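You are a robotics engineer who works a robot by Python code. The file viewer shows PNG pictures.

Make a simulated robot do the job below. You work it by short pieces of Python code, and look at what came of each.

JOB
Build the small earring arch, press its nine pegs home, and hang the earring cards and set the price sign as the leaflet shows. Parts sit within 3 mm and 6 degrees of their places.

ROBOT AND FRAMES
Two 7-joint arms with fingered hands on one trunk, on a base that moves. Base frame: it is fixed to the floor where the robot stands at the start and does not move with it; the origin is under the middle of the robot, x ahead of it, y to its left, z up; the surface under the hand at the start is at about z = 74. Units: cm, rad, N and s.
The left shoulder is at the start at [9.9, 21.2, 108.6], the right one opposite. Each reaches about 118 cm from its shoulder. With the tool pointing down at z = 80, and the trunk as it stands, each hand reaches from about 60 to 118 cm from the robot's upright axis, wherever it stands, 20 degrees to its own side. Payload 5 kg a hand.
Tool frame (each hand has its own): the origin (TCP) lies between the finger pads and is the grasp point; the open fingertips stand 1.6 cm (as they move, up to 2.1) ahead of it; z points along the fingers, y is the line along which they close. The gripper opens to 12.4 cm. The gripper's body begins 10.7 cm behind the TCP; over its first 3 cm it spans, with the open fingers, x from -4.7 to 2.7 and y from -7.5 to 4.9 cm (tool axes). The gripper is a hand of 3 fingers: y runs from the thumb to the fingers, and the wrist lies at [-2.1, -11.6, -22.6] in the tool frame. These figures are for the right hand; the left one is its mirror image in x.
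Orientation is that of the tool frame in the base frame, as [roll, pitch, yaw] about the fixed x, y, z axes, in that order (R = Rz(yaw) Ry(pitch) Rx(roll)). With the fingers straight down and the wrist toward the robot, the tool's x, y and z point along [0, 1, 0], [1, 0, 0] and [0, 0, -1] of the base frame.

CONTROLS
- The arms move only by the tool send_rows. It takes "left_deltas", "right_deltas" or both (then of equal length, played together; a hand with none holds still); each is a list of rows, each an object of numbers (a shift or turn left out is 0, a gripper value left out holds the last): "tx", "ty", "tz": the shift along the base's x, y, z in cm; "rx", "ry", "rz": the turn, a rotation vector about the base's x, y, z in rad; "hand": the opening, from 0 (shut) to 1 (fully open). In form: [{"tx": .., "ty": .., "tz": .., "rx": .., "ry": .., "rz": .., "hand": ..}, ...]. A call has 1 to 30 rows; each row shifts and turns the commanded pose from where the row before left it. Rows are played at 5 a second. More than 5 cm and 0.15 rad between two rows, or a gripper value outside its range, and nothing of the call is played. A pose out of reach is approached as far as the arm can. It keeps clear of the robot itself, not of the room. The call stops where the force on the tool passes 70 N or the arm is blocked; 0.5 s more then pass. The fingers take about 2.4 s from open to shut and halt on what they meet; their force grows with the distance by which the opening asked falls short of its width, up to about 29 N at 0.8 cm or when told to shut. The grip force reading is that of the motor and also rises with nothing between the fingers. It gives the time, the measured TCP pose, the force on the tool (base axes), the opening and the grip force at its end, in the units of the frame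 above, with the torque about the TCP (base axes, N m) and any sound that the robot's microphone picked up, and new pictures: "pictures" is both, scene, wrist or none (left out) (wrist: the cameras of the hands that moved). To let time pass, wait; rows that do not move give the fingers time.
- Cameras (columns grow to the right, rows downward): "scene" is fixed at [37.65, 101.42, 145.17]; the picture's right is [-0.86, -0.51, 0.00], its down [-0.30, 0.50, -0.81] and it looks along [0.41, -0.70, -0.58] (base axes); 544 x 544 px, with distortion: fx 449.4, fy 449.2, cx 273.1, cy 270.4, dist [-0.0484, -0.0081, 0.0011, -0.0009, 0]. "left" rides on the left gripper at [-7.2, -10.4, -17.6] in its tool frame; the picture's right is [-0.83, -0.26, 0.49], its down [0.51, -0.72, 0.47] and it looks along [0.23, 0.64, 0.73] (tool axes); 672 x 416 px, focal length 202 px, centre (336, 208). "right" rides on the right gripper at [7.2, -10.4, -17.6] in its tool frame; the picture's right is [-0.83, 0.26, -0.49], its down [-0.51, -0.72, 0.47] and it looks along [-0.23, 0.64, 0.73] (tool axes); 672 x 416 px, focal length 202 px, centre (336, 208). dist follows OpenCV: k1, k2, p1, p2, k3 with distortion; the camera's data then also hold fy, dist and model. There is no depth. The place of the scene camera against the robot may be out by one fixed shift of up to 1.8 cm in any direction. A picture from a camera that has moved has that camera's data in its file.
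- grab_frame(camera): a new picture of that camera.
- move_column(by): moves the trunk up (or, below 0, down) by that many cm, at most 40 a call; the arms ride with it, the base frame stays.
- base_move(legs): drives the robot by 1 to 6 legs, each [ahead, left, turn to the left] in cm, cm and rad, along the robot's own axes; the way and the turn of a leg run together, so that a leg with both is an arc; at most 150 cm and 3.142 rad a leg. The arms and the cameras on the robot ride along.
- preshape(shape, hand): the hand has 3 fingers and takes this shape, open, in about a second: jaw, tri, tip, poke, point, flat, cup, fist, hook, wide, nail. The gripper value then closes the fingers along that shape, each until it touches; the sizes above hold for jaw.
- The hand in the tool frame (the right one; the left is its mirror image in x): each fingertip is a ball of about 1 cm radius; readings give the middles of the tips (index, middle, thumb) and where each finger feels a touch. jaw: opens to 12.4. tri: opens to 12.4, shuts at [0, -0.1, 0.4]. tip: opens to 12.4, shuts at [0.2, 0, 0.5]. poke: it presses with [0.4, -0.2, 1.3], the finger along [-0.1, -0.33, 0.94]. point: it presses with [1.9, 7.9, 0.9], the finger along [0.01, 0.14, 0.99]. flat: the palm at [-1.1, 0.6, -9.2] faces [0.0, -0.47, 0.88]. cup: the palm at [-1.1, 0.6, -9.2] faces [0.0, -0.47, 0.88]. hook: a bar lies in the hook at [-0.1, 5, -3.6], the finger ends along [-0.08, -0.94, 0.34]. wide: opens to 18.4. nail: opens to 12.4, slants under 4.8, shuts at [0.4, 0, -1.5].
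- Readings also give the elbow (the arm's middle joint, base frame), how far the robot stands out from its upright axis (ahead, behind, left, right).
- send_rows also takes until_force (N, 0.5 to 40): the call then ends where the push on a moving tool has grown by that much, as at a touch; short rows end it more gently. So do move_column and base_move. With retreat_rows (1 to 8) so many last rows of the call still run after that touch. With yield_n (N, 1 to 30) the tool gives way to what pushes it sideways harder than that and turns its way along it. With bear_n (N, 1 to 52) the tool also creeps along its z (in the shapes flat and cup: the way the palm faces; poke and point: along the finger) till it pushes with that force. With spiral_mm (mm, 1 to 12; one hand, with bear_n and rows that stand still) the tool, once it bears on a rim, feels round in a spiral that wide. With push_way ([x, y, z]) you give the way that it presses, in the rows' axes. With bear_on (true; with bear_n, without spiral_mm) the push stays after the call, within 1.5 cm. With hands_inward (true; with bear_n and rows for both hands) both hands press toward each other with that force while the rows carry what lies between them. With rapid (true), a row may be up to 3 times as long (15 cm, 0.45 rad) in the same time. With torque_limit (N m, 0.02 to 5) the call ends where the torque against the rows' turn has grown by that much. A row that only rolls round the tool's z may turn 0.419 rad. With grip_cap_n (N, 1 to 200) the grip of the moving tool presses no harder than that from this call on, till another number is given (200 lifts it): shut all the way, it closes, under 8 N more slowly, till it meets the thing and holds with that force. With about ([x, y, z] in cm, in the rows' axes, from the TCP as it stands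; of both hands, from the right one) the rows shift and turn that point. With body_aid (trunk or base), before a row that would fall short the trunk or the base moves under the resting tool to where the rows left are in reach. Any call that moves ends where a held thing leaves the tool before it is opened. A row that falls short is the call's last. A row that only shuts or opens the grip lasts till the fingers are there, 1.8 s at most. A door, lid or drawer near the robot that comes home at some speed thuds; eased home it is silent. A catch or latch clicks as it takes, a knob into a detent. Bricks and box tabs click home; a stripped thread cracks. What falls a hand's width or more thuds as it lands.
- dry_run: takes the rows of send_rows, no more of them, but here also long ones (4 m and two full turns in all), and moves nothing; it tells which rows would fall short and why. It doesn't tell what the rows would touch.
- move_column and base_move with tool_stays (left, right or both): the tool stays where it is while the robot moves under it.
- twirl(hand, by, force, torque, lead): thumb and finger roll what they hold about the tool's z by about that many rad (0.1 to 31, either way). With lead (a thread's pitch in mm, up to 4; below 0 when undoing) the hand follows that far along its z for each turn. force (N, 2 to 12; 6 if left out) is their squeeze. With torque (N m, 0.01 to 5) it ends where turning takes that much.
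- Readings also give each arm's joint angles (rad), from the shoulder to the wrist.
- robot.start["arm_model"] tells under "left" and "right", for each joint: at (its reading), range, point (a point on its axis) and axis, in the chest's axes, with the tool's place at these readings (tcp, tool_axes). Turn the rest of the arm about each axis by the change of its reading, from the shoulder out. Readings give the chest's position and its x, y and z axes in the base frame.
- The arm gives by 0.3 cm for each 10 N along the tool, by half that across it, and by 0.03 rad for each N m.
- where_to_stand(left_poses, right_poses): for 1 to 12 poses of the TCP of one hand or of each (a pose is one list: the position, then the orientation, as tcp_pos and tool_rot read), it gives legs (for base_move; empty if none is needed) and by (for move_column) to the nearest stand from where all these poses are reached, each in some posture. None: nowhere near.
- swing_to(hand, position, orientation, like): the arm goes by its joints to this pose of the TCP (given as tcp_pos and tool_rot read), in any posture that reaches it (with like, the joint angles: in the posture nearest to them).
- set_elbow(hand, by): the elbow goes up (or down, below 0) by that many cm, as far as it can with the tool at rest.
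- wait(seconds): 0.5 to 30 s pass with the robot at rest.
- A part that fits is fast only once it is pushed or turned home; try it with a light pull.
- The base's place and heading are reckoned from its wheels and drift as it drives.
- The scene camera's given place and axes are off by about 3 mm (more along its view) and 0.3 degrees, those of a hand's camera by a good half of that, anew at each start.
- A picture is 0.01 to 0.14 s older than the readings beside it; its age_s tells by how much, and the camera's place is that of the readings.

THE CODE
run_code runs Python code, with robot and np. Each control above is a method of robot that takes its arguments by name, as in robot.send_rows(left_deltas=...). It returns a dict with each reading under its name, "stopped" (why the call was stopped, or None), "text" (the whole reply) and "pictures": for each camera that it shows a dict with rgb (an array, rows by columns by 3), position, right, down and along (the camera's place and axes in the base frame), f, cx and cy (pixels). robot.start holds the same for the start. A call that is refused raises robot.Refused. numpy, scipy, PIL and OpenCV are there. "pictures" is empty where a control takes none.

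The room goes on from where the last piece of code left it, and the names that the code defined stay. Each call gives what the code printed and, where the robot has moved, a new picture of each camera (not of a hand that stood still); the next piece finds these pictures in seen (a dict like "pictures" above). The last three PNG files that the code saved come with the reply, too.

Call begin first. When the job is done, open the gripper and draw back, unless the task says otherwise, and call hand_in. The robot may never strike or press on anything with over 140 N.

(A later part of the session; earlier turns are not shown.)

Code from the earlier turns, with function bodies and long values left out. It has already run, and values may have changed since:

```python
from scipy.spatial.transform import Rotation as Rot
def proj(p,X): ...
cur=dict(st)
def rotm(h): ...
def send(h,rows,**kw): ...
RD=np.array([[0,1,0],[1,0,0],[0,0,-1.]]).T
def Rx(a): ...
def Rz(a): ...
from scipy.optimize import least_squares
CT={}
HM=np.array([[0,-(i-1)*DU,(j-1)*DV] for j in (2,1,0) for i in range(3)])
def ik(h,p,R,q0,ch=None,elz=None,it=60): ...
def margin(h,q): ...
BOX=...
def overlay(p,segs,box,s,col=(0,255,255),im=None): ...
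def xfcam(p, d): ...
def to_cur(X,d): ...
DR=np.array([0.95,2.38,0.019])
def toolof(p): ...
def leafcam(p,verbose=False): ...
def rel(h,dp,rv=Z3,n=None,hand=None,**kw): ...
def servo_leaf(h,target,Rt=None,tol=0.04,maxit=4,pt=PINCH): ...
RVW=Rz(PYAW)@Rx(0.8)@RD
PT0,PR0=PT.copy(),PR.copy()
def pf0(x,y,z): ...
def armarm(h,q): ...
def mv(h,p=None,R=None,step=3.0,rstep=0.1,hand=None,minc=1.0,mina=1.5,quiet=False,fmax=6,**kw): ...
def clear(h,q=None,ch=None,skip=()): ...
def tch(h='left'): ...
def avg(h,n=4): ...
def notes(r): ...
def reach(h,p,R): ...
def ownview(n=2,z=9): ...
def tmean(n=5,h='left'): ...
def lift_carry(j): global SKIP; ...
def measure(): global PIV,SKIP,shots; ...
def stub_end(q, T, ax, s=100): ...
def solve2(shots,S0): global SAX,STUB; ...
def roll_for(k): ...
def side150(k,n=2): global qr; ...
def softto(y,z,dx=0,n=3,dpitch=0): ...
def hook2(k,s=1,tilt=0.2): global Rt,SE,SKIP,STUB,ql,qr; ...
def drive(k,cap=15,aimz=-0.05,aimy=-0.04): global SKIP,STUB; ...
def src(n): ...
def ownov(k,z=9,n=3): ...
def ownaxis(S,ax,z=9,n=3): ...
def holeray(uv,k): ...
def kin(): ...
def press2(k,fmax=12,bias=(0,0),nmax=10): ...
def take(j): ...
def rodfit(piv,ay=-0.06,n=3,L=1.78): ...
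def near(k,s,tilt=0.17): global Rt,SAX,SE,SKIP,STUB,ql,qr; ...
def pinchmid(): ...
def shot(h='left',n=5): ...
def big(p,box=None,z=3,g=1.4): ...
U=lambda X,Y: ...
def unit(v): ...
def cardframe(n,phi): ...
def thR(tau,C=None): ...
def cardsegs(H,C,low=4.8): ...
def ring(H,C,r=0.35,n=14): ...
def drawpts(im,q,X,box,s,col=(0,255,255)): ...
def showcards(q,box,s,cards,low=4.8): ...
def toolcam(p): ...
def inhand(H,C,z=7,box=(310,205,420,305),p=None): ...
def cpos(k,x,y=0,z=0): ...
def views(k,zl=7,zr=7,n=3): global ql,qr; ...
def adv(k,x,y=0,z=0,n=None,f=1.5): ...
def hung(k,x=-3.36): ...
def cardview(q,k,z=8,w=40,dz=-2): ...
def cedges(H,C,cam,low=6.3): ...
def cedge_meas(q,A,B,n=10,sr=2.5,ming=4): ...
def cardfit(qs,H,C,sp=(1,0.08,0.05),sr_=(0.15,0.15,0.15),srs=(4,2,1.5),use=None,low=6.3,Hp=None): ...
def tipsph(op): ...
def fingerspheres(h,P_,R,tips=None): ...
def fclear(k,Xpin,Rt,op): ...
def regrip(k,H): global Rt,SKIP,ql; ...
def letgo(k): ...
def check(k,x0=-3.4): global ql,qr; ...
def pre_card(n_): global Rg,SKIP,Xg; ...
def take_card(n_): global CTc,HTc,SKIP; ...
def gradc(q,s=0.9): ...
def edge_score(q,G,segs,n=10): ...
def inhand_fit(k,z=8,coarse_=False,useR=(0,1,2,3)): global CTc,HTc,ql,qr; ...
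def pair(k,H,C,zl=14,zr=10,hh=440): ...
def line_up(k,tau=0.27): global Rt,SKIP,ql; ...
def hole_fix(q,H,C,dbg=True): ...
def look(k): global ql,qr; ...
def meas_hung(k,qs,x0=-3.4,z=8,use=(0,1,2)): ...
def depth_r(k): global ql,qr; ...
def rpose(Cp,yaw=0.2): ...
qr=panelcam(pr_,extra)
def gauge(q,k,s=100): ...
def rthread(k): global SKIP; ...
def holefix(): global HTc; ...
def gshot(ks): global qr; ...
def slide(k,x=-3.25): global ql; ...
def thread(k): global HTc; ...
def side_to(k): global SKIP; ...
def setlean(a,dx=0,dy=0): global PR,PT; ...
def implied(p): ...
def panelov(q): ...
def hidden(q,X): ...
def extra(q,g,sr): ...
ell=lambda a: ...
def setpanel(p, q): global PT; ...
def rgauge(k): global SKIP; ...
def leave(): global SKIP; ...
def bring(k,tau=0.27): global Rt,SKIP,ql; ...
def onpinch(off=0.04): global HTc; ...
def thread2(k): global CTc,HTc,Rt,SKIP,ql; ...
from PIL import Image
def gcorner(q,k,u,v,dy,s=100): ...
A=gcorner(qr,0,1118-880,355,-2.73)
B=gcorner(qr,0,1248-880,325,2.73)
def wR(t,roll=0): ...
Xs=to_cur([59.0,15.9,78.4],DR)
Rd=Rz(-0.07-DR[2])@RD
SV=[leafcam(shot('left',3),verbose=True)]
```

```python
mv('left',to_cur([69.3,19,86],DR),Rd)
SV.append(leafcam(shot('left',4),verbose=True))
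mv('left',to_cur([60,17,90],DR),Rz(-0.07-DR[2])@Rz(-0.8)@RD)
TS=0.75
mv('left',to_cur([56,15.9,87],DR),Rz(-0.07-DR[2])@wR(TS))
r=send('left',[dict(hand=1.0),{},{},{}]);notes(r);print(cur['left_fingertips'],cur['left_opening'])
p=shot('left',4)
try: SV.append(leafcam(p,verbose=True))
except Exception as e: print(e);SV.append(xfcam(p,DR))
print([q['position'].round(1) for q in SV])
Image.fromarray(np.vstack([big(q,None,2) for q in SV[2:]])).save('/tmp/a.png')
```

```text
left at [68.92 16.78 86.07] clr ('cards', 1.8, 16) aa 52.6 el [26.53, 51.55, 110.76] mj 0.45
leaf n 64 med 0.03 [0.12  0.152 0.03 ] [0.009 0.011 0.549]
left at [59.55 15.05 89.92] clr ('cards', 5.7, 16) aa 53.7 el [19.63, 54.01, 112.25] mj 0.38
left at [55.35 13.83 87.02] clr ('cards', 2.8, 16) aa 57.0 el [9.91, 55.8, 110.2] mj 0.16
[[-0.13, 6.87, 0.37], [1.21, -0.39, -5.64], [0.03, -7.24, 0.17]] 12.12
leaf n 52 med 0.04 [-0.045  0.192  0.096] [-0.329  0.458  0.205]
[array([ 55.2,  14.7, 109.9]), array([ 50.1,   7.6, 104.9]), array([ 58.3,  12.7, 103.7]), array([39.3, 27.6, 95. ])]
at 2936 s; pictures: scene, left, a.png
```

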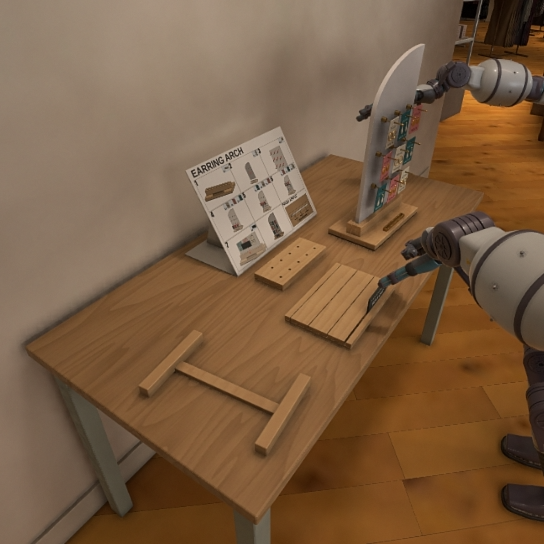

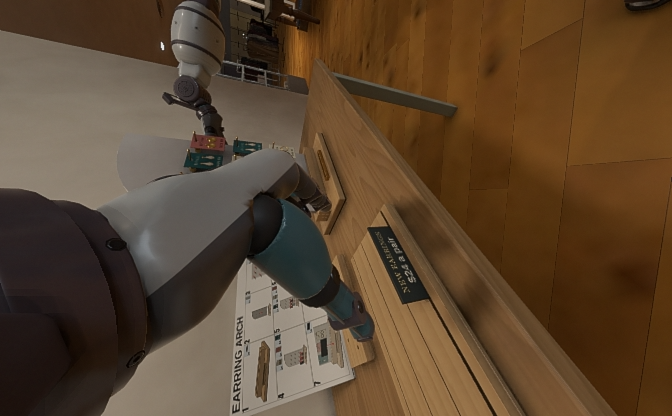

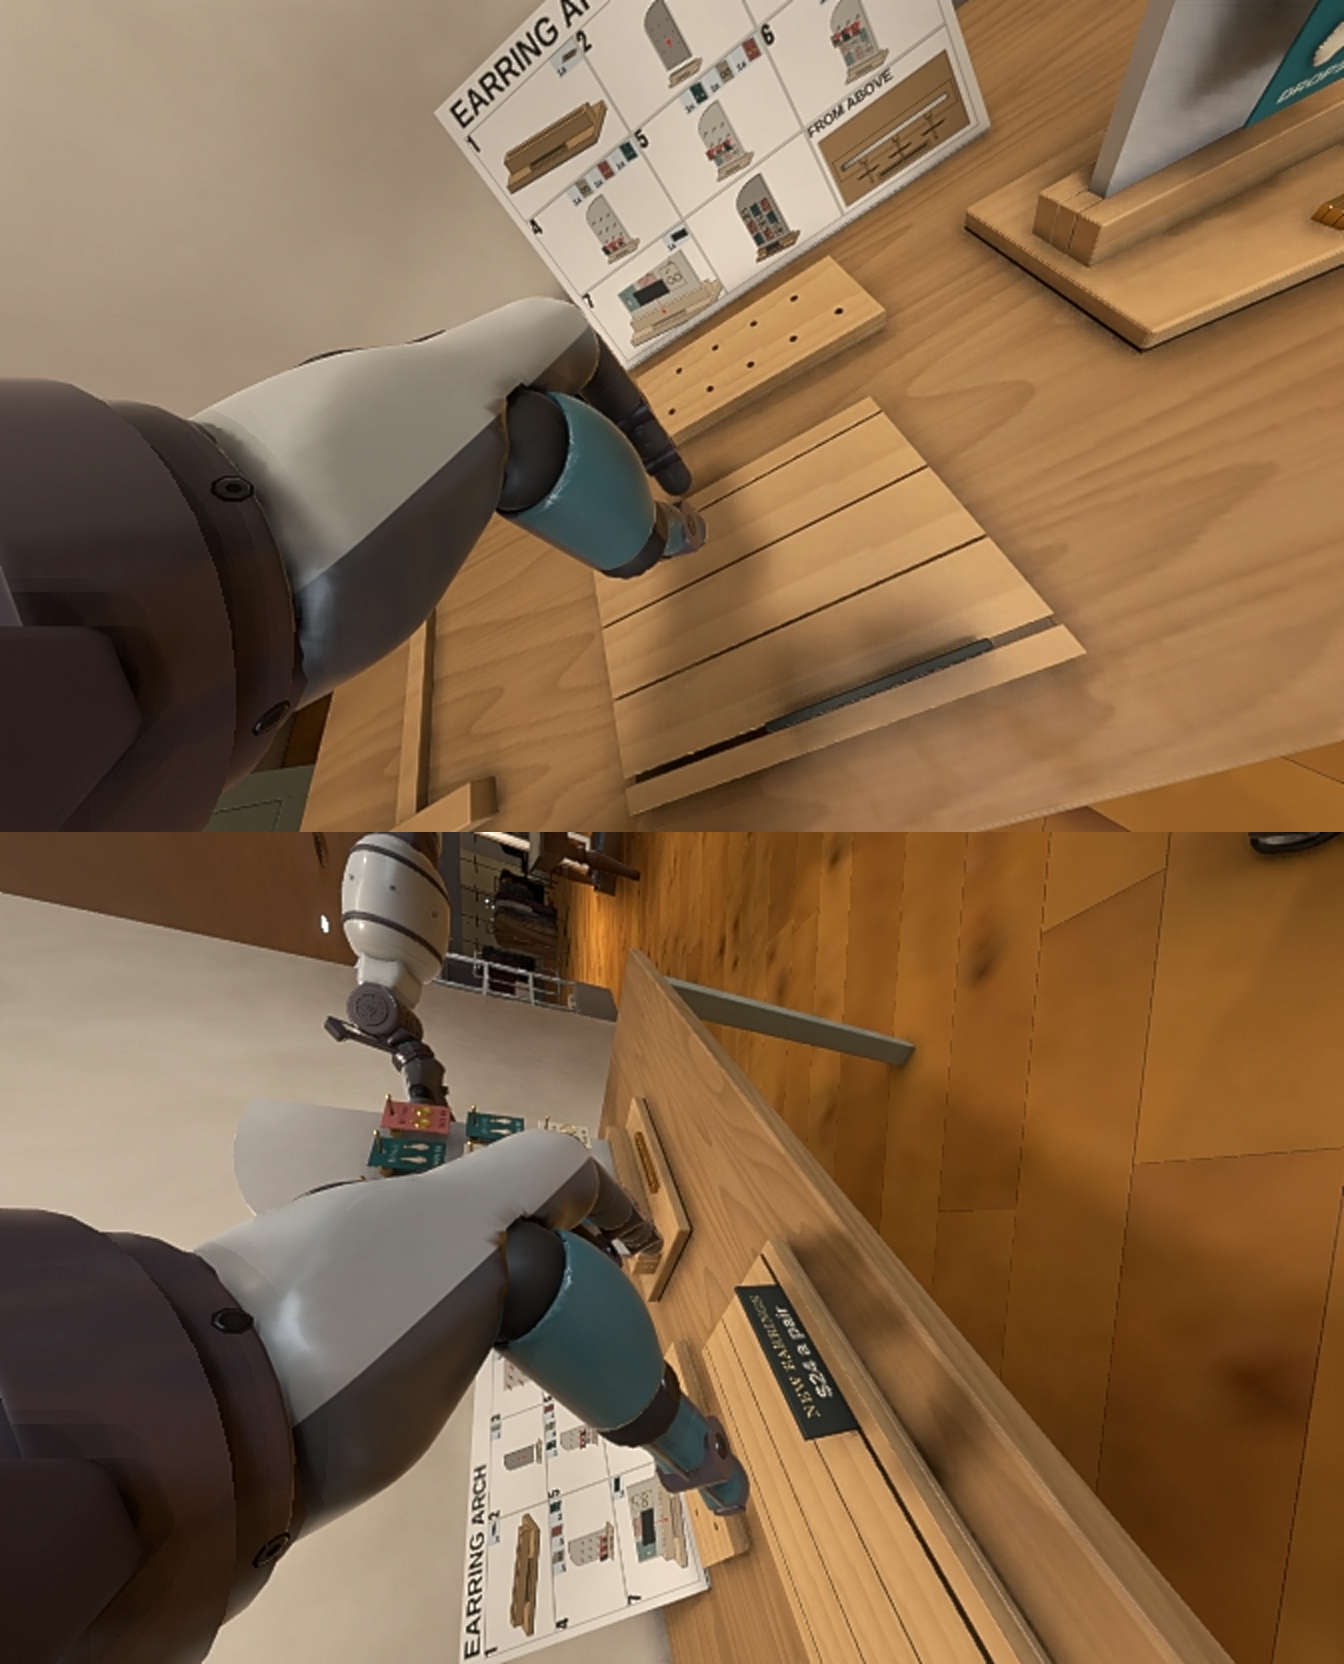

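```python
from scipy.ndimage import map_coordinates,gaussian_filter
def sedges(O,C,W,T,Hh,cam,which='tlrb',trim=0.3):
    # O: top centre; silhouette edges with outward direction
    out=[];P=lambda x,y,z:O+C@np.array([x,y,z])
    for key,a,b,o in (('t',(W/2-trim,0),(-W/2+trim,0),(0,0,1.)),('l',(W/2,-trim),(W/2,-Hh+trim),(0,1.,0)),('r',(-W/2,-trim),(-W/2,-Hh+trim),(0,-1.,0)),('b',(W/2-trim,-Hh),(-W/2+trim,-Hh),(0,0,-1.))):
        if key not in which: continue
        v=C.T@(cam-(P(0,*a)+P(0,*b))/2);x=-np.sign(v[0])*T/2 if v@np.array(o)>0 else np.sign(v[0])*T/2
        out.append((P(x,*a),P(x,*b),C@np.array(o)))
    return out
def emeas(q,A,B,out,sr=2.5,n=None,chan=0,sign=1,thr=6):
    G=gaussian_filter(q['rgb'][...,chan].astype(float),0.5);a,b=proj(q,[A,B]);L=np.linalg.norm(b-a);n=n or max(2,int(L/2));d=(b-a)/L;nr=np.array([-d[1],d[0]])
    if (proj(q,(A+B)/2+out*0.1)[0]-proj(q,(A+B)/2)[0])@nr<0: nr=-nr
    res=[];s=np.arange(-sr-1,sr+1.01,0.1)
    for f in np.linspace(0,1,n):
        c=proj(q,A+(B-A)*f)[0];pts=c+s[:,None]*nr
        v=np.mean([map_coordinates(G,[(pts+d*j)[:,1],(pts+d*j)[:,0]],order=1) for j in (-0.7,0,0.7)],0);g=sign*(v[10:]-v[:-10]);g=gaussian_filter(g,2);ss=s[5:-5];i=g.argmax()
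        if 3<i<len(g)-4 and g[i]>thr: res.append((f,c+ss[i]*nr,nr))
    return res
SO=np.array([59.0,15.9,79.55]);SC=Rz(-0.07);SW,ST=10.85,0.3
def sshow(qs,O,C,Hh,z=7,which='tlrb',w=(50,50)):
    ims=[]
    for q in qs:
        u,v=proj(q,O-C[:,2]*Hh/2)[0].astype(int);x0,y0=np.clip(u-w[0],0,672-2*w[0]),np.clip(v-w[1],0,416-2*w[1]);box=(x0,y0,x0+2*w[0],y0+2*w[1]);im=big(q,box,z,1.6)
        overlay(q,[e[:2] for e in sedges(O,C,SW,ST,Hh,q['position'],which,0)],box,z,im=im);ims.append(im)
    return ims
for it in range(3):
    obs=[(i,j,emeas(q,*e,sr=3 if it==0 else 1.5)) for i,q in enumerate(SV) for j,e in enumerate(sedges(SO,SC,SW,ST,3.5,q['position'],'tlr')) if not(i==2 and j>0)]
    def f(x):
        O=SO+x[:3];C=SC@Rot.from_rotvec(x[3:6]).as_matrix();r=[]
        for i,j,ms in obs:
            A,B,_=sedges(O,C,SW+x[6],ST,3.5,SV[i]['position'],'tlr')[j]
            r+=[(proj(SV[i],A+(B-A)*f_)[0]-p_)@n_/0.2 for f_,p_,n_ in ms]
        return np.concatenate([r,x[3:6]/0.05])
    s_=least_squares(f,np.zeros(7),loss='soft_l1');x=s_.x;SO=SO+x[:3];SC=SC@Rot.from_rotvec(x[3:6]).as_matrix();SW+=x[6]
    print(SO,Rot.from_matrix(SC).as_rotvec(),SW,np.median(np.abs(s_.fun))*0.2,[len(o[2]) for o in obs])
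ims=sshow(SV,SO,SC,3.65,z=5,w=(70,55));Image.fromarray(np.vstack([np.hstack(ims[:2]),np.hstack(ims[2:])])).save('/tmp/a.png')
```

```text
[59.076 15.874 79.637] [ 0.002  0.02  -0.06 ] 10.95289064238979 0.06901485157563506 [42, 2, 2, 37, 5, 3, 55, 39, 10, 8]
[59.075 15.874 79.638] [ 0.003  0.018 -0.06 ] 10.955599910628091 0.09442234832300302 [43, 1, 2, 38, 5, 4, 56, 39, 10, 8]
[59.076 15.876 79.638] [ 0.002  0.02  -0.06 ] 10.952676196177086 0.0922351173173822 [43, 1, 2, 38, 5, 4, 56, 39, 10, 8]
at 2936 s; pictures: a.png
```

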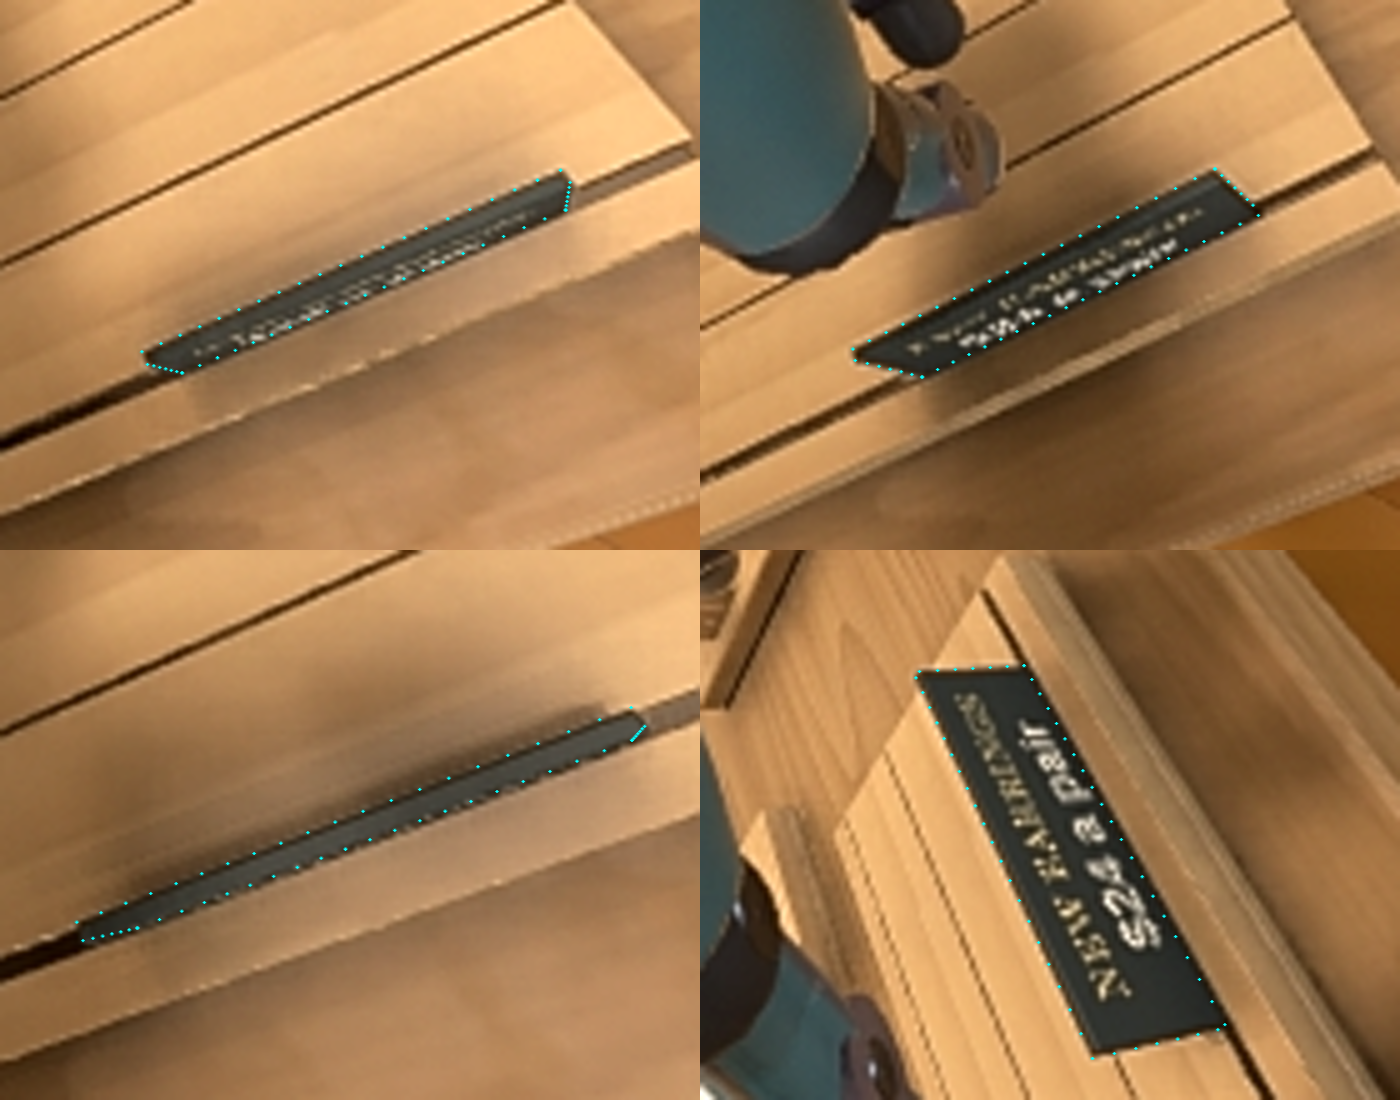

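```python
r=send('left',[dict(hand=0.885),{},{}]);tp=np.array(cur['left_fingertips']);print(tp,cur['left_opening'])
WP=(tp[0]+tp[2])/2+[0,0,-0.1];wy=unit(tp[0]-tp[2])
r=send('left',[dict(hand=1.0),{},{}])
Rfix=Rot.from_rotvec(np.cross(wy,[0,1,0])).as_matrix()   # takes the pinch line to tool y
SCu=Rz(-0.06)
Rg=SCu@wR(TS)@Rfix;Xg=SO+SC@np.array([0,0,-1.25]);print(WP,wy,Xg)
SKIP={'cards'};Rc=Rz(-DR[2])@Rg
mv('left',to_cur(Xg+[0,0,4.0],DR)-Rc@WP,Rc,step=1.5)
q=servo_leaf('left',Xg+[0,0,3.0],Rg,pt=WP,tol=0.06,maxit=3);q['rgb']=avg('left',3)['rgb']
def fingview(q,O,C,Hh,box=(290,170,430,380),z=5):
    im=big(q,box,z,1.6);overlay(q,[e[:2] for e in sedges(O,C,SW,ST,Hh,q['position'],'tlrb',0)],box,z,im=im);t,R=toolof(q)
    for c in np.array(cur['left_fingertips'])[[0,2]]:
        X=t+R@c;d=unit(X-q['position']);a=unit(np.cross(d,[0,0,1]));b=np.cross(d,a);drawpts(im,q,[X+a*np.cos(w)+b*np.sin(w) for w in np.arange(0,6.28,0.3)],box,z,(255,0,255))
    return im
Image.fromarray(fingview(q,SO,SC,3.65)).save('/tmp/a.png')
```

```text
[[ 0.06  6.42  0.49]
 [ 1.21 -0.39 -5.64]
 [-0.01 -6.63  0.28]] 10.79
[ 0.025 -0.105  0.285] [0.005 1.    0.016] [59.051 15.88  78.388]
left at [58.4  13.73 82.53] clr ('cards', 6.7, 15) aa 55.0 el [13.44, 55.55, 109.1] mj 0.25
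servo err [-0.019 -0.002  0.053] [ 2.004  4.212 -2.951] 2
at 2947 s; pictures: scene, left, a.png
```

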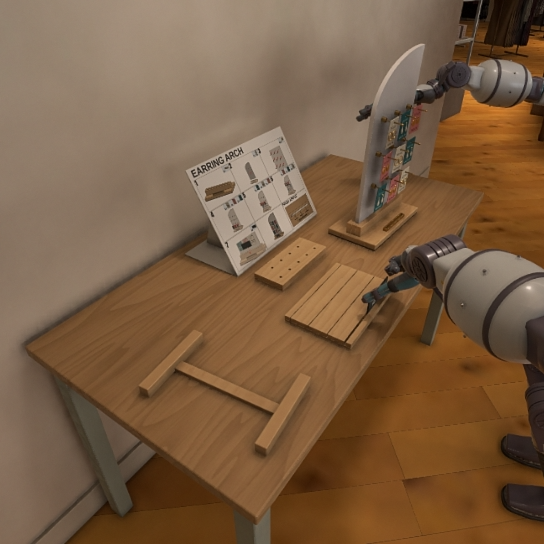

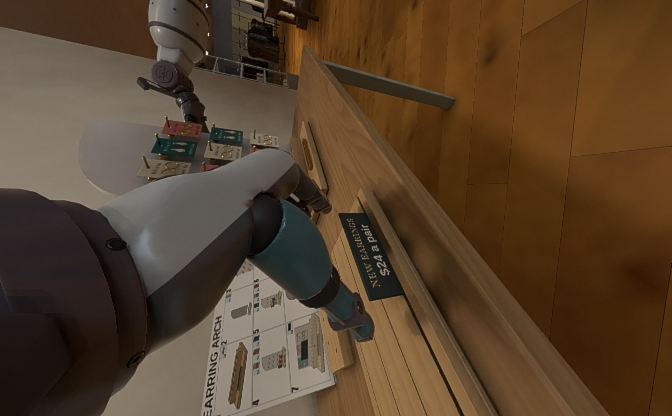

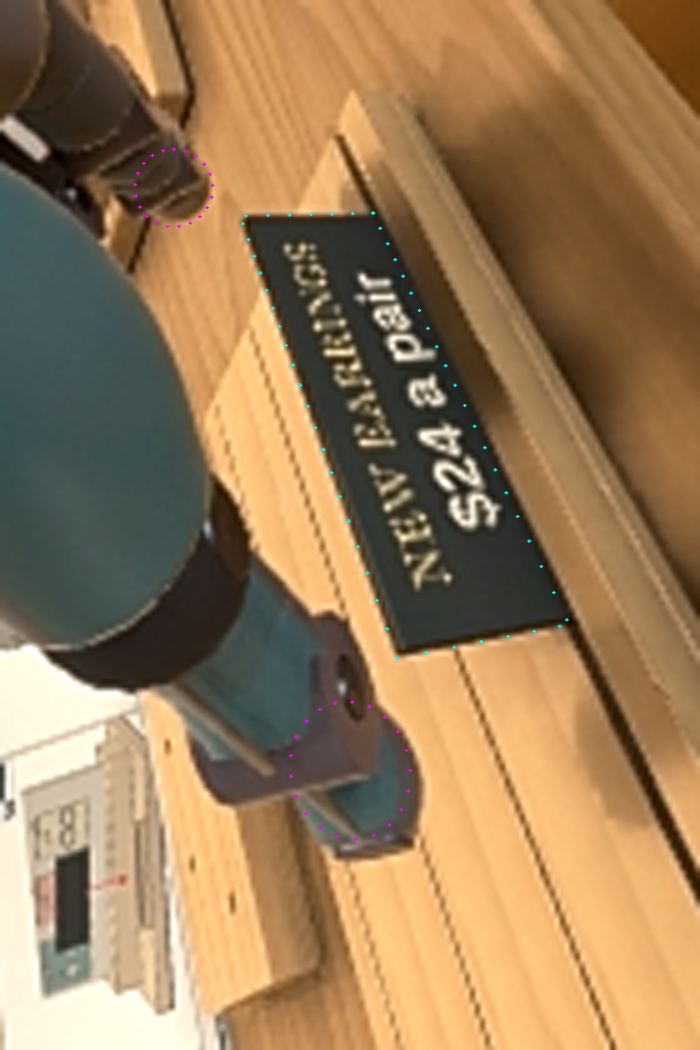

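```python
r=rel('left',[0,0,-2.9],n=10,until_force=1.5);notes(r);print(r['stopped'],tch())
q=servo_leaf('left',Xg+[0,-0.06,0],Rg,pt=WP,tol=0.05,maxit=3);q['rgb']=avg('left',3)['rgb'];print(tch(),cur['left_wrist_force'])
Image.fromarray(fingview(q,SO,SC,3.65)).save('/tmp/a.png')
```

```text
None None
servo err [ 0.069 -0.043  0.01 ] [ 1.929  3.327 -2.719] 2
None [0.3, -0.1, 0.3]
at 2952 s; pictures: scene, left, a.png
```

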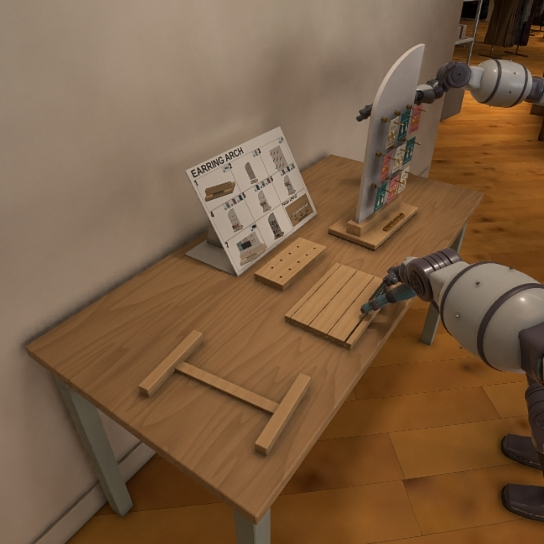

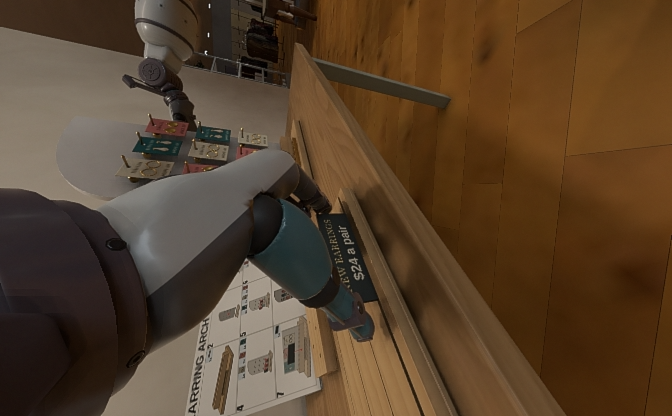

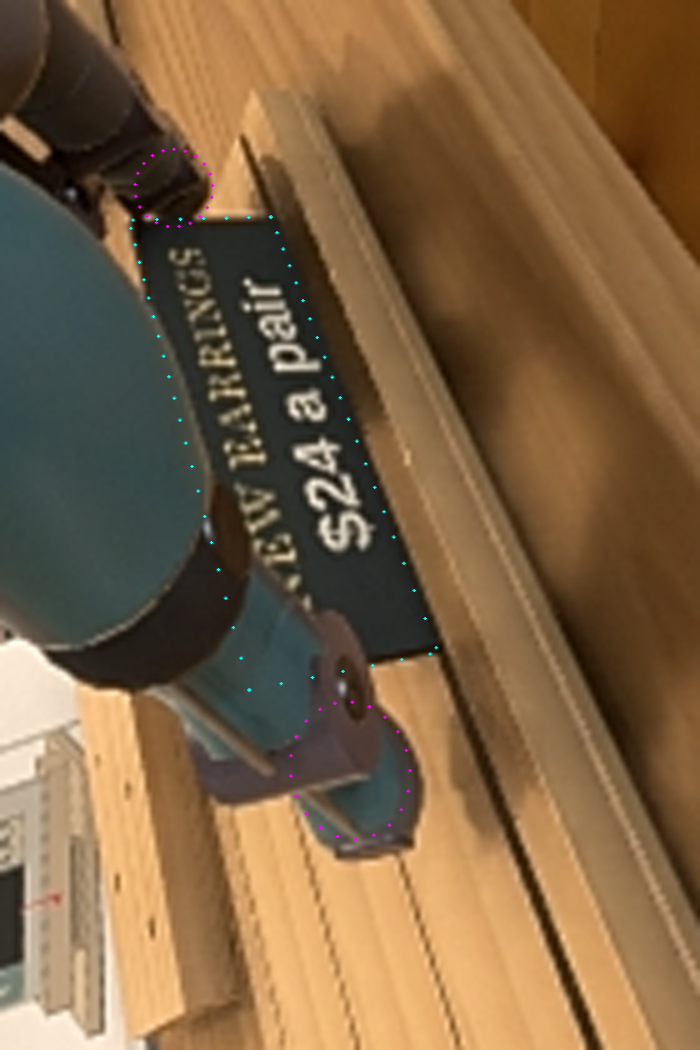

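```python
r=send('left',[dict(hand=h_) for h_ in (0.97,0.94,0.91,0.88,0.85,0.8)]+[{},{},{}],grip_cap_n=6);notes(r)
print(cur['left_opening'],cur['left_fingertips'],tch(),cur['left_wrist_force']);print(r['text'][:1500])
q=leafcam(shot('left',3));Image.fromarray(fingview(q,SO,SC,3.65)).save('/tmp/a.png')
```

```text
11.07 [[-0.02, 6.32, 0.59], [1.25, -0.36, -7.1], [0.04, -6.34, 0.45]] [[0.12, 5.56, 0.3], None, [-0.02, -5.54, 0.24]] [-0.3, 0.0, -0.1]
t: 2954.7
left_tcp_pos: [58.27, 13.67, 78.61]
left_tool_rot: [3.126, -0.754, -0.081]
left_wrist_force: [-0.3, 0.0, -0.1]
left_mean force: [-0.16, -0.05, 0.12]
left_moment: [-0.04, -0.02, -0.08]
left_opening: 11.07
left_grip_force: 6.0
left_shape: tip
left_fingertips: [[-0.02, 6.32, 0.59], [1.25, -0.36, -7.1], [0.04, -6.34, 0.45]]
left_touch: [[0.12, 5.56, 0.3], -, [-0.02, -5.54, 0.24]]
left_joint angles: [1.911, 1.326, -1.686, 2.239, 1.545, -0.384, -1.299]
left_elbow: [13.66, 55.04, 108.01]
right_tcp_pos: [73.68, -41.04, 99.83]
right_tool_rot: [-3.141, -0.8, 1.615]
right_wrist_force: [-0.1, -0.4, 0.1]
right_mean force: [-0.02, -0.02, -0.05]
right_moment: [-0.01, -0.01, 0.0]
right_opening: 0.0
right_grip_force: 0.0
right_shape: flat
right_fingertips: [[1.54, 11.91, -3.03], [-1.46, 13.08, -2.4], [5.1, 6.87, -5.88]]
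right_joint angles: [1.098, 1.459, -0.389, 1.962, 1.801, -0.764, 0.707]
right_elbow: [24.55, -79.95, 108.03]
left joints allow a turn about the tool's z of: [3.491, -0.175]
trunk travel left (down, up): [-31.6, 24.8]
robot x, y, heading: [-0.52, -13.8, 0.136]
stands out: [83.9, 29.2, 74.9, 76.7]
chest position: [7.18, -13.22, 113.39]
chest axes: [[0.8177, 0.1135, -0.5644], [-0.1374, 0.9905, 0.0], [0.559, 0.0776, 0.8255]]
stops so far: 1
at 2955 s; pictures: scene, left, a.png
```

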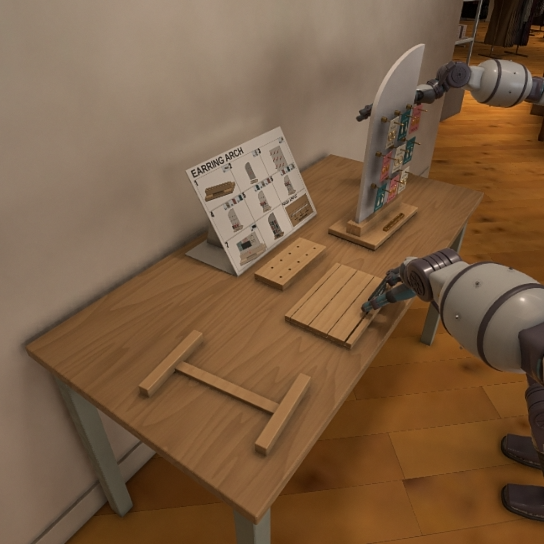

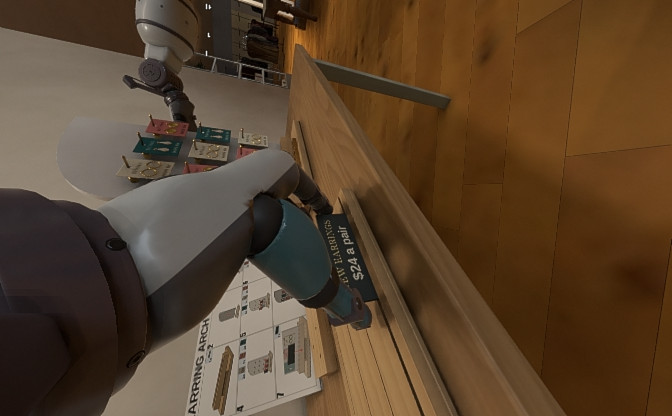

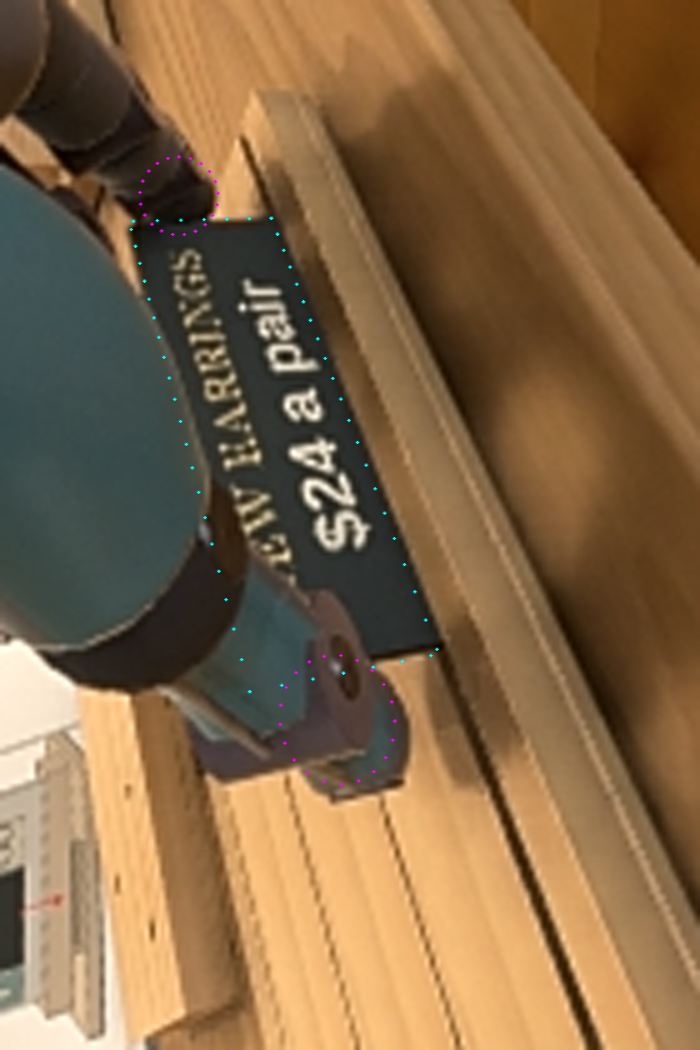

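```python
t,R=toolof(q);OS=R.T@(SO-t);CS=R.T@SC;print(OS,CS.T@(np.array(tch()[0])-OS),CS.T@(np.array(tch()[2])-OS))
r=rel('left',[0,0,1.0],n=5,until_force=2);notes(r);print(r['stopped'],tch(),cur['left_wrist_force'])
if not r['stopped']:
    r=rel('left',[0,0,1.6],n=6,until_force=2);notes(r);print(r['stopped'],tch(),cur['left_wrist_force'],cur['left_opening'])
q=leafcam(shot('left',3));t,R=toolof(q);Image.fromarray(fingview(q,t+R@OS,R@CS,5.0)).save('/tmp/a.png')
```

```text
[ 0.956 -0.14  -0.565] [-0.04  -5.664 -1.142] [-0.15   5.417 -1.286]
None [[0.17, 5.52, 0.4], None, [-0.01, -5.48, 0.2]] [-0.3, -0.5, -0.8]
None [[0.11, 5.54, 0.38], None, [0.05, -5.5, 0.13]] [-0.5, -0.3, -1.5] 11.07
at 2959 s; pictures: scene, left, a.png
```

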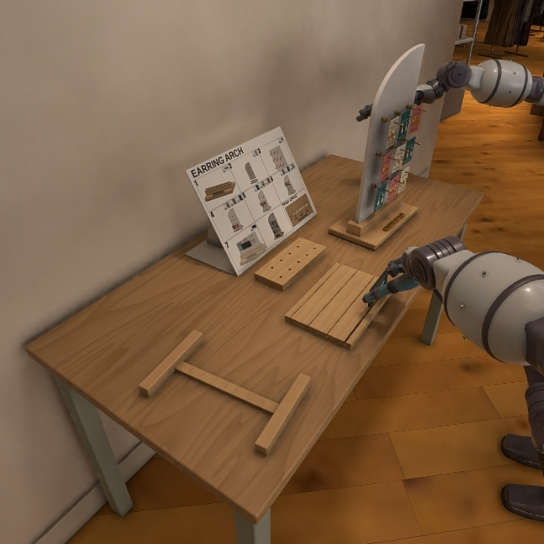

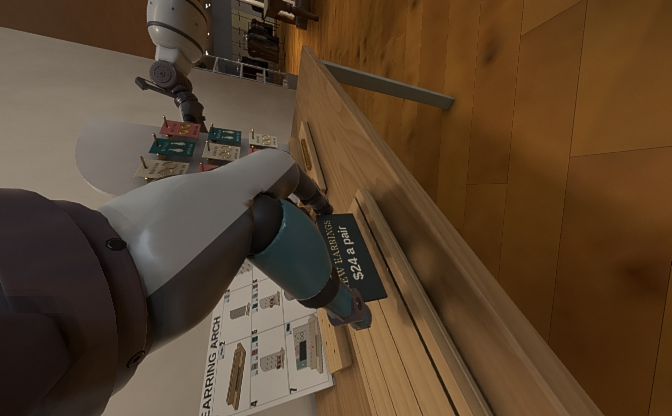

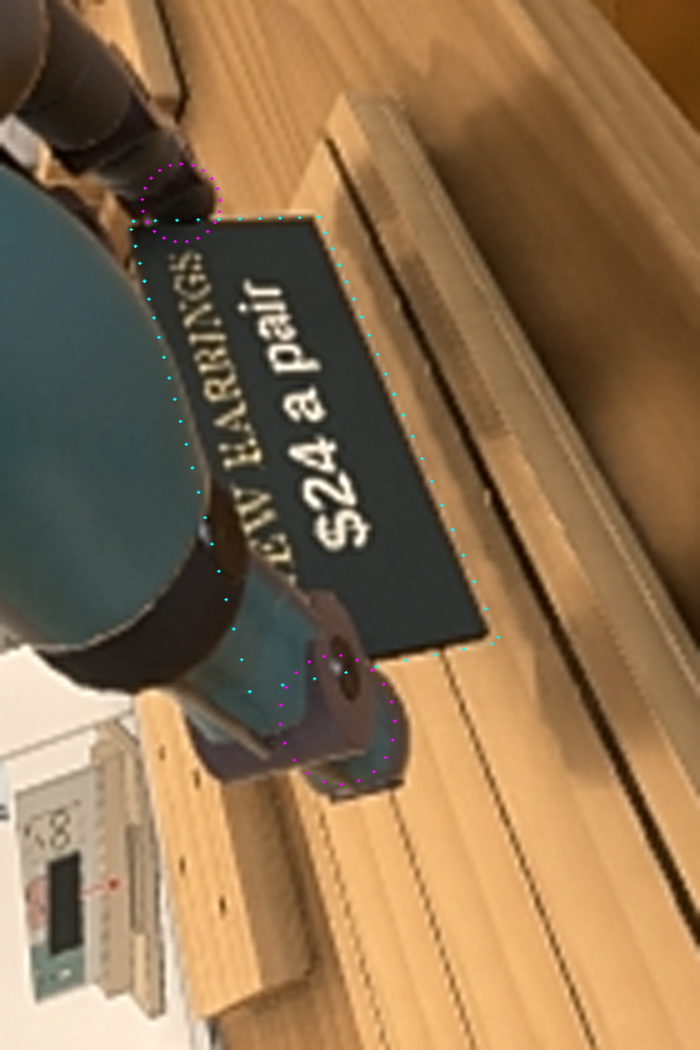

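```python
SH=4.9
r=rel('left',[0,0,4.5],n=6);notes(r)
SKIP=set();Rs=CS.T.copy()   # tool axes in the stand frame with the sign upright
print(Rs.round(3))
mv('left',pf0(-11.5,0,-14)-PR0@Rs@WP,PR0@Rs,step=2.0,rstep=0.05);print(tch(),cur['left_opening'])
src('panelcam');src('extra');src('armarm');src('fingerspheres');print(RVW,BOX)
```

```text
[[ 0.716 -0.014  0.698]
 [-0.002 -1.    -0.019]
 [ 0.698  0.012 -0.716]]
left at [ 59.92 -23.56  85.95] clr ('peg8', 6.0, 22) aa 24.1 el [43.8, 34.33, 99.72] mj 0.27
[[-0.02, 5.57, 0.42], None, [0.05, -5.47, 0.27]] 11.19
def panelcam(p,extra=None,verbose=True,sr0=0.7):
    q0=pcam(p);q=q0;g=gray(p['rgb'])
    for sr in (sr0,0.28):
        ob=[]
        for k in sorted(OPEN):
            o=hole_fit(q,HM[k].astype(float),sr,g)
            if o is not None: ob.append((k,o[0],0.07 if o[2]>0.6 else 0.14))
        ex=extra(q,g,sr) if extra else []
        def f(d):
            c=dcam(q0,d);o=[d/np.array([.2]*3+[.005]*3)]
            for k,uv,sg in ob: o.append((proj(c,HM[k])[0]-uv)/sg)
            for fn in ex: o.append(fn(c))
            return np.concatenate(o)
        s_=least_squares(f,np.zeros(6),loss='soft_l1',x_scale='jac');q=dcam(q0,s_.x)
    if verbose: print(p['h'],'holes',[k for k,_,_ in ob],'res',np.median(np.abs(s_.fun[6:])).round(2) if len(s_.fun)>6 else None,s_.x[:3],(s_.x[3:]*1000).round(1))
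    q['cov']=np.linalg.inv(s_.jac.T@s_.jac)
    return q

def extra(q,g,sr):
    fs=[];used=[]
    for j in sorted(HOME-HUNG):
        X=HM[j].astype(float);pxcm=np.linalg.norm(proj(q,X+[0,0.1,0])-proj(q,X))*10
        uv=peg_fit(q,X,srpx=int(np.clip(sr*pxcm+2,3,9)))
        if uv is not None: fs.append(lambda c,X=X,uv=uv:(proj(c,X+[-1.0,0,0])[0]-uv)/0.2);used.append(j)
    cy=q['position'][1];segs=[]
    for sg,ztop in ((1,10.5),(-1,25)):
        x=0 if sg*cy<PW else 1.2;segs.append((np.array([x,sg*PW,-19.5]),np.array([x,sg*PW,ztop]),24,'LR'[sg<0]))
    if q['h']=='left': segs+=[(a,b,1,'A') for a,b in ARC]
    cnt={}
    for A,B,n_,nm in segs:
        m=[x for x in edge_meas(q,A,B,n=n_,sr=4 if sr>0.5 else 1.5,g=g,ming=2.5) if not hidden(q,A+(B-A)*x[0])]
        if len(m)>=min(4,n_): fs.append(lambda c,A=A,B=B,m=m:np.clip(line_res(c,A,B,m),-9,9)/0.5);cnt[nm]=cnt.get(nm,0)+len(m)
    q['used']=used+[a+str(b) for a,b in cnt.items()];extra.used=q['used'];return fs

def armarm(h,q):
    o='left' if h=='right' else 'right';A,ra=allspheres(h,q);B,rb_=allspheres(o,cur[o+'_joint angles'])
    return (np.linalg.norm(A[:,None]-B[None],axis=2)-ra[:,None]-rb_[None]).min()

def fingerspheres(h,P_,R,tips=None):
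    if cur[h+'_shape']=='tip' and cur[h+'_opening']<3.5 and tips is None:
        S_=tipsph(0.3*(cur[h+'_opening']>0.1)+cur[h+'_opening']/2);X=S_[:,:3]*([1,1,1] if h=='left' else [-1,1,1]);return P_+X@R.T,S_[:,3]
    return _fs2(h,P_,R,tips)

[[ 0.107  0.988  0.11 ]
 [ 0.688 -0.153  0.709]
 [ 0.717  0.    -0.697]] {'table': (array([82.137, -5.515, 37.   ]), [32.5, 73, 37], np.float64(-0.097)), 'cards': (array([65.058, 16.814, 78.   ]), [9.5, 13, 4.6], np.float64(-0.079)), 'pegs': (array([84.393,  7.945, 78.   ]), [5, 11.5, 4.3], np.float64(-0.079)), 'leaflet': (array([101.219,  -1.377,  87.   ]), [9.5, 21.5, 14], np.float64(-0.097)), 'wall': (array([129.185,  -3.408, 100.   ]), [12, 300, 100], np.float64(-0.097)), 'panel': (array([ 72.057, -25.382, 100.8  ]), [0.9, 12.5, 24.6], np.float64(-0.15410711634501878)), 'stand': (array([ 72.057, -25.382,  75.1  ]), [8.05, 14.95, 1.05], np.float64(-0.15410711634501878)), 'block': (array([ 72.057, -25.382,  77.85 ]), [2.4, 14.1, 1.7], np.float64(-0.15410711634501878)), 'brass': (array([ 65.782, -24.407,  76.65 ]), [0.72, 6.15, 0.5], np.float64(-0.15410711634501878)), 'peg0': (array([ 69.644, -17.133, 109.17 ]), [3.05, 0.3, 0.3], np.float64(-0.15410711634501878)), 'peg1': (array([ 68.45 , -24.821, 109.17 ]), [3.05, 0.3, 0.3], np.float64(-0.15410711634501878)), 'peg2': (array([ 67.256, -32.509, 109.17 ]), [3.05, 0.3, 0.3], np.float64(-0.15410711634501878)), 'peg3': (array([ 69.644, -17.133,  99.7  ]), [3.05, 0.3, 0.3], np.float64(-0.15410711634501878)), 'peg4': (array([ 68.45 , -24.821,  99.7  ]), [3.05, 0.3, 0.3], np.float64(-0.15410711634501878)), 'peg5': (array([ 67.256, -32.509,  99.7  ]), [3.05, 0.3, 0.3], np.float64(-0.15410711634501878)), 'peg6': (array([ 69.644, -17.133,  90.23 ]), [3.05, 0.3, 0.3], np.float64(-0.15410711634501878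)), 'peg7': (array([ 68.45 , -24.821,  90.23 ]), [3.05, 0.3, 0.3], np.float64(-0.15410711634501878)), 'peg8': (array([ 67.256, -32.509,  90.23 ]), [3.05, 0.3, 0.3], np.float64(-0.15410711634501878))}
at 2966 s; pictures: scene, left
```

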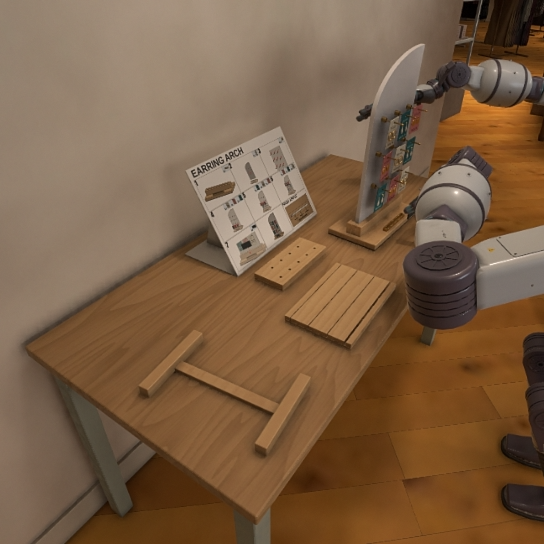

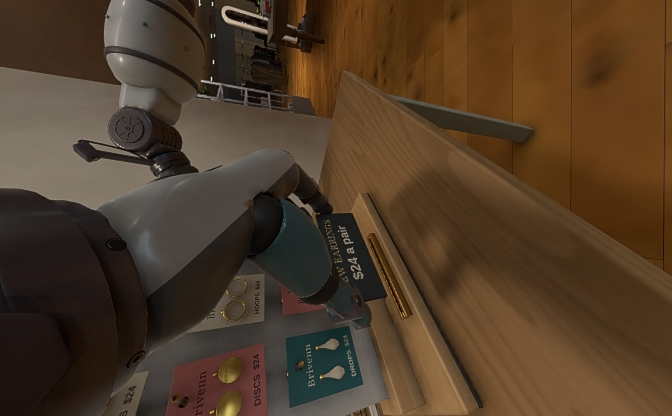

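```python
rng=np.random.default_rng(1);res=[];q0=np.array(cur['right_joint angles']);Rnow=rotm('right')
def camat(P_,R): 
    M=CT['right'][1]@R.T;return dict(position=P_+R@CT['right'][0],right=M[0],down=M[1],along=M[2],f=202,cx=336,cy=208)
for i in range(1500):
    Cp=np.array([-5.75,rng.uniform(-24,-15),rng.uniform(-14,-4)]);R=Rot.from_rotvec(rng.normal(0,0.5,3)).as_matrix()@Rnow;P_=pf0(*Cp)-R@CT['right'][0]
    c=camat(P_,R);X=np.array([pf0(-5.75,-6,-22.5),pf0(-5.75,6,-22.5),pf0(-5.75,-5.5,-17)])
    if ((X-c['position'])@c['along']).min()<3: continue
    uv=proj(c,X)
    if uv[:,0].min()<40 or uv[:,1].min()<30 or uv[:,1].max()>386 or uv[:,0].max()>320: continue
    q,e,pts=ik('right',P_,R,q0,it=30)
    if e>1e-3 or margin('right',q).min()<0.15: continue
    cl=clear('right',q)
    if cl[1]<3.5: continue
    aa=armarm('right',q)
    if aa<6: continue
    res.append((np.linalg.norm(Cp-[-5.75,-5.5,-22.5]),Cp,R,P_,cl,aa,margin('right',q).min(),uv[0],np.linalg.norm(Rot.from_matrix(R@Rnow.T).as_rotvec())))
res.sort(key=lambda a:a[0]);print(len(res))
for a in res[:14]: print(round(a[0],1),a[1].round(1),'tcp',((a[3]-PT0)@PR0).round(0),a[4],round(a[5],1),round(a[6],2),a[7].round(0),round(a[8],2),Rot.from_matrix(a[2]@Rnow.T).as_rotvec().round(2))
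```

```text
19
20.1 [ -5.8 -19.2  -7.9] tcp [  8. -12. -22.] ('panel', 3.9, 32) 11.7 0.6 [158. 370.] 0.31 [-0.12 -0.28 -0.07]
21.3 [ -5.8 -21.7  -8.7] tcp [ 11. -17. -21.] ('panel', 4.5, 33) 13.5 0.63 [ 91. 133.] 1.11 [-0.78 -0.62  0.49]
21.4 [ -5.8 -20.1  -6.9] tcp [  8. -14. -23.] ('panel', 4.8, 32) 12.7 0.59 [144. 337.] 0.32 [-0.22 -0.23 -0.05]
21.4 [ -5.8 -20.6  -7.3] tcp [ 10. -15. -22.] ('panel', 4.5, 32) 13.0 0.63 [100. 251.] 0.7 [-0.49 -0.43  0.25]
21.7 [ -5.8 -21.2  -7.5] tcp [ 10. -13. -20.] ('panel', 3.7, 32) 13.4 0.66 [123. 275.] 0.71 [-0.37 -0.53  0.3 ]
21.7 [ -5.8 -23.3 -10.1] tcp [ 10. -13. -21.] ('panel', 4.3, 33) 14.6 0.71 [102. 243.] 0.82 [-0.36 -0.66  0.32]
21.7 [ -5.8 -22.5  -9. ] tcp [ 10. -17. -22.] ('panel', 5.3, 33) 14.2 0.65 [ 79. 189.] 0.84 [-0.58 -0.51  0.32]
21.7 [ -5.8 -20.7  -6.9] tcp [ 12. -15. -18.] ('panel', 4.5, 32) 13.1 0.61 [ 54. 217.] 0.99 [-0.66 -0.65  0.36]
21.8 [ -5.8 -18.8  -5.2] tcp [ 10. -13. -18.] ('panel', 4.2, 32) 12.1 0.59 [ 97. 348.] 0.62 [-0.38 -0.47  0.12]
21.8 [ -5.8 -17.9  -4.6] tcp [  7. -13. -22.] ('panel', 3.6, 32) 11.7 0.52 [194. 367.] 0.27 [-0.18 -0.11 -0.18]
22.0 [ -5.8 -18.2  -4.6] tcp [ 10. -13. -19.] ('panel', 3.6, 32) 11.9 0.59 [116. 312.] 0.66 [-0.47 -0.42  0.2 ]
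23.0 [ -5.8 -21.8  -6.3] tcp [ 12. -18. -19.] ('panel', 5.2, 33) 14.1 0.6 [ 63. 149.] 1.1 [-0.82 -0.6   0.44]
23.0 [ -5.8 -19.7  -4.4] tcp [  7. -15. -21.] ('panel', 5.2, 32) 13.0 0.51 [182. 380.] 0.3 [-0.13 -0.11 -0.24]
23.3 [ -5.8 -21.1  -5.2] tcp [  8. -12. -20.] ('panel', 4.4, 32) 13.8 0.6 [192. 378.] 0.27 [-0.03 -0.26 -0.06]
at 2966 s; pictures: none, as the robot has not moved
```

```python
best=None
for rx in np.arange(-0.8,-0.1,0.1):
  for ry in np.arange(-0.7,-0.1,0.1):
    for rz in np.arange(-0.2,0.4,0.1):
        Cp=np.array([-5.75,-21.5,-7.5]);R=Rot.from_rotvec([rx,ry,rz]).as_matrix()@Rnow;P_=pf0(*Cp)-R@CT['right'][0];c=camat(P_,R);uv=proj(c,X)
        if uv[:,0].min()<70 or uv[:,1].min()<40 or uv[:,1].max()>360: continue
        q,e,pts=ik('right',P_,R,q0,it=30);cl=clear('right',q)
        if e<1e-3 and (best is None or cl[1]>best[0][1]): best=(cl,R,P_,(rx,ry,rz),uv)
print(best[0],best[3],best[4],((best[2]-PT0)@PR0).round(1))
_,RR,PRr,_,_=best
print(reach('right',PRr,RR));print(reach('right',PRr+PR0@[0,-7,8],RR))
```

```text
('panel', 4.9, 33) (np.float64(-0.30000000000000016), np.float64(-0.30000000000000004), np.float64(0.10000000000000003)) [[128.851 289.853]
 [ 74.424 218.288]
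 [ 82.47  228.868]] [  8.  -15.2 -22.9]
('e 0.0000', array([2.06, 1.28, 2.02, 0.63, 1.54, 1.57, 2.56]), ('panel', 4.9, 33), array([ 25., -78.,  99.]), 'aa 13.7', 'every row is in reach')
('e 0.0001', array([2.01, 1.06, 2.1 , 0.63, 1.11, 1.6 , 2.83]), ('panel', 10.1, 35), array([ 22., -80., 109.]), 'aa 22.0', 'every row is in reach')
at 2966 s; pictures: scene
```

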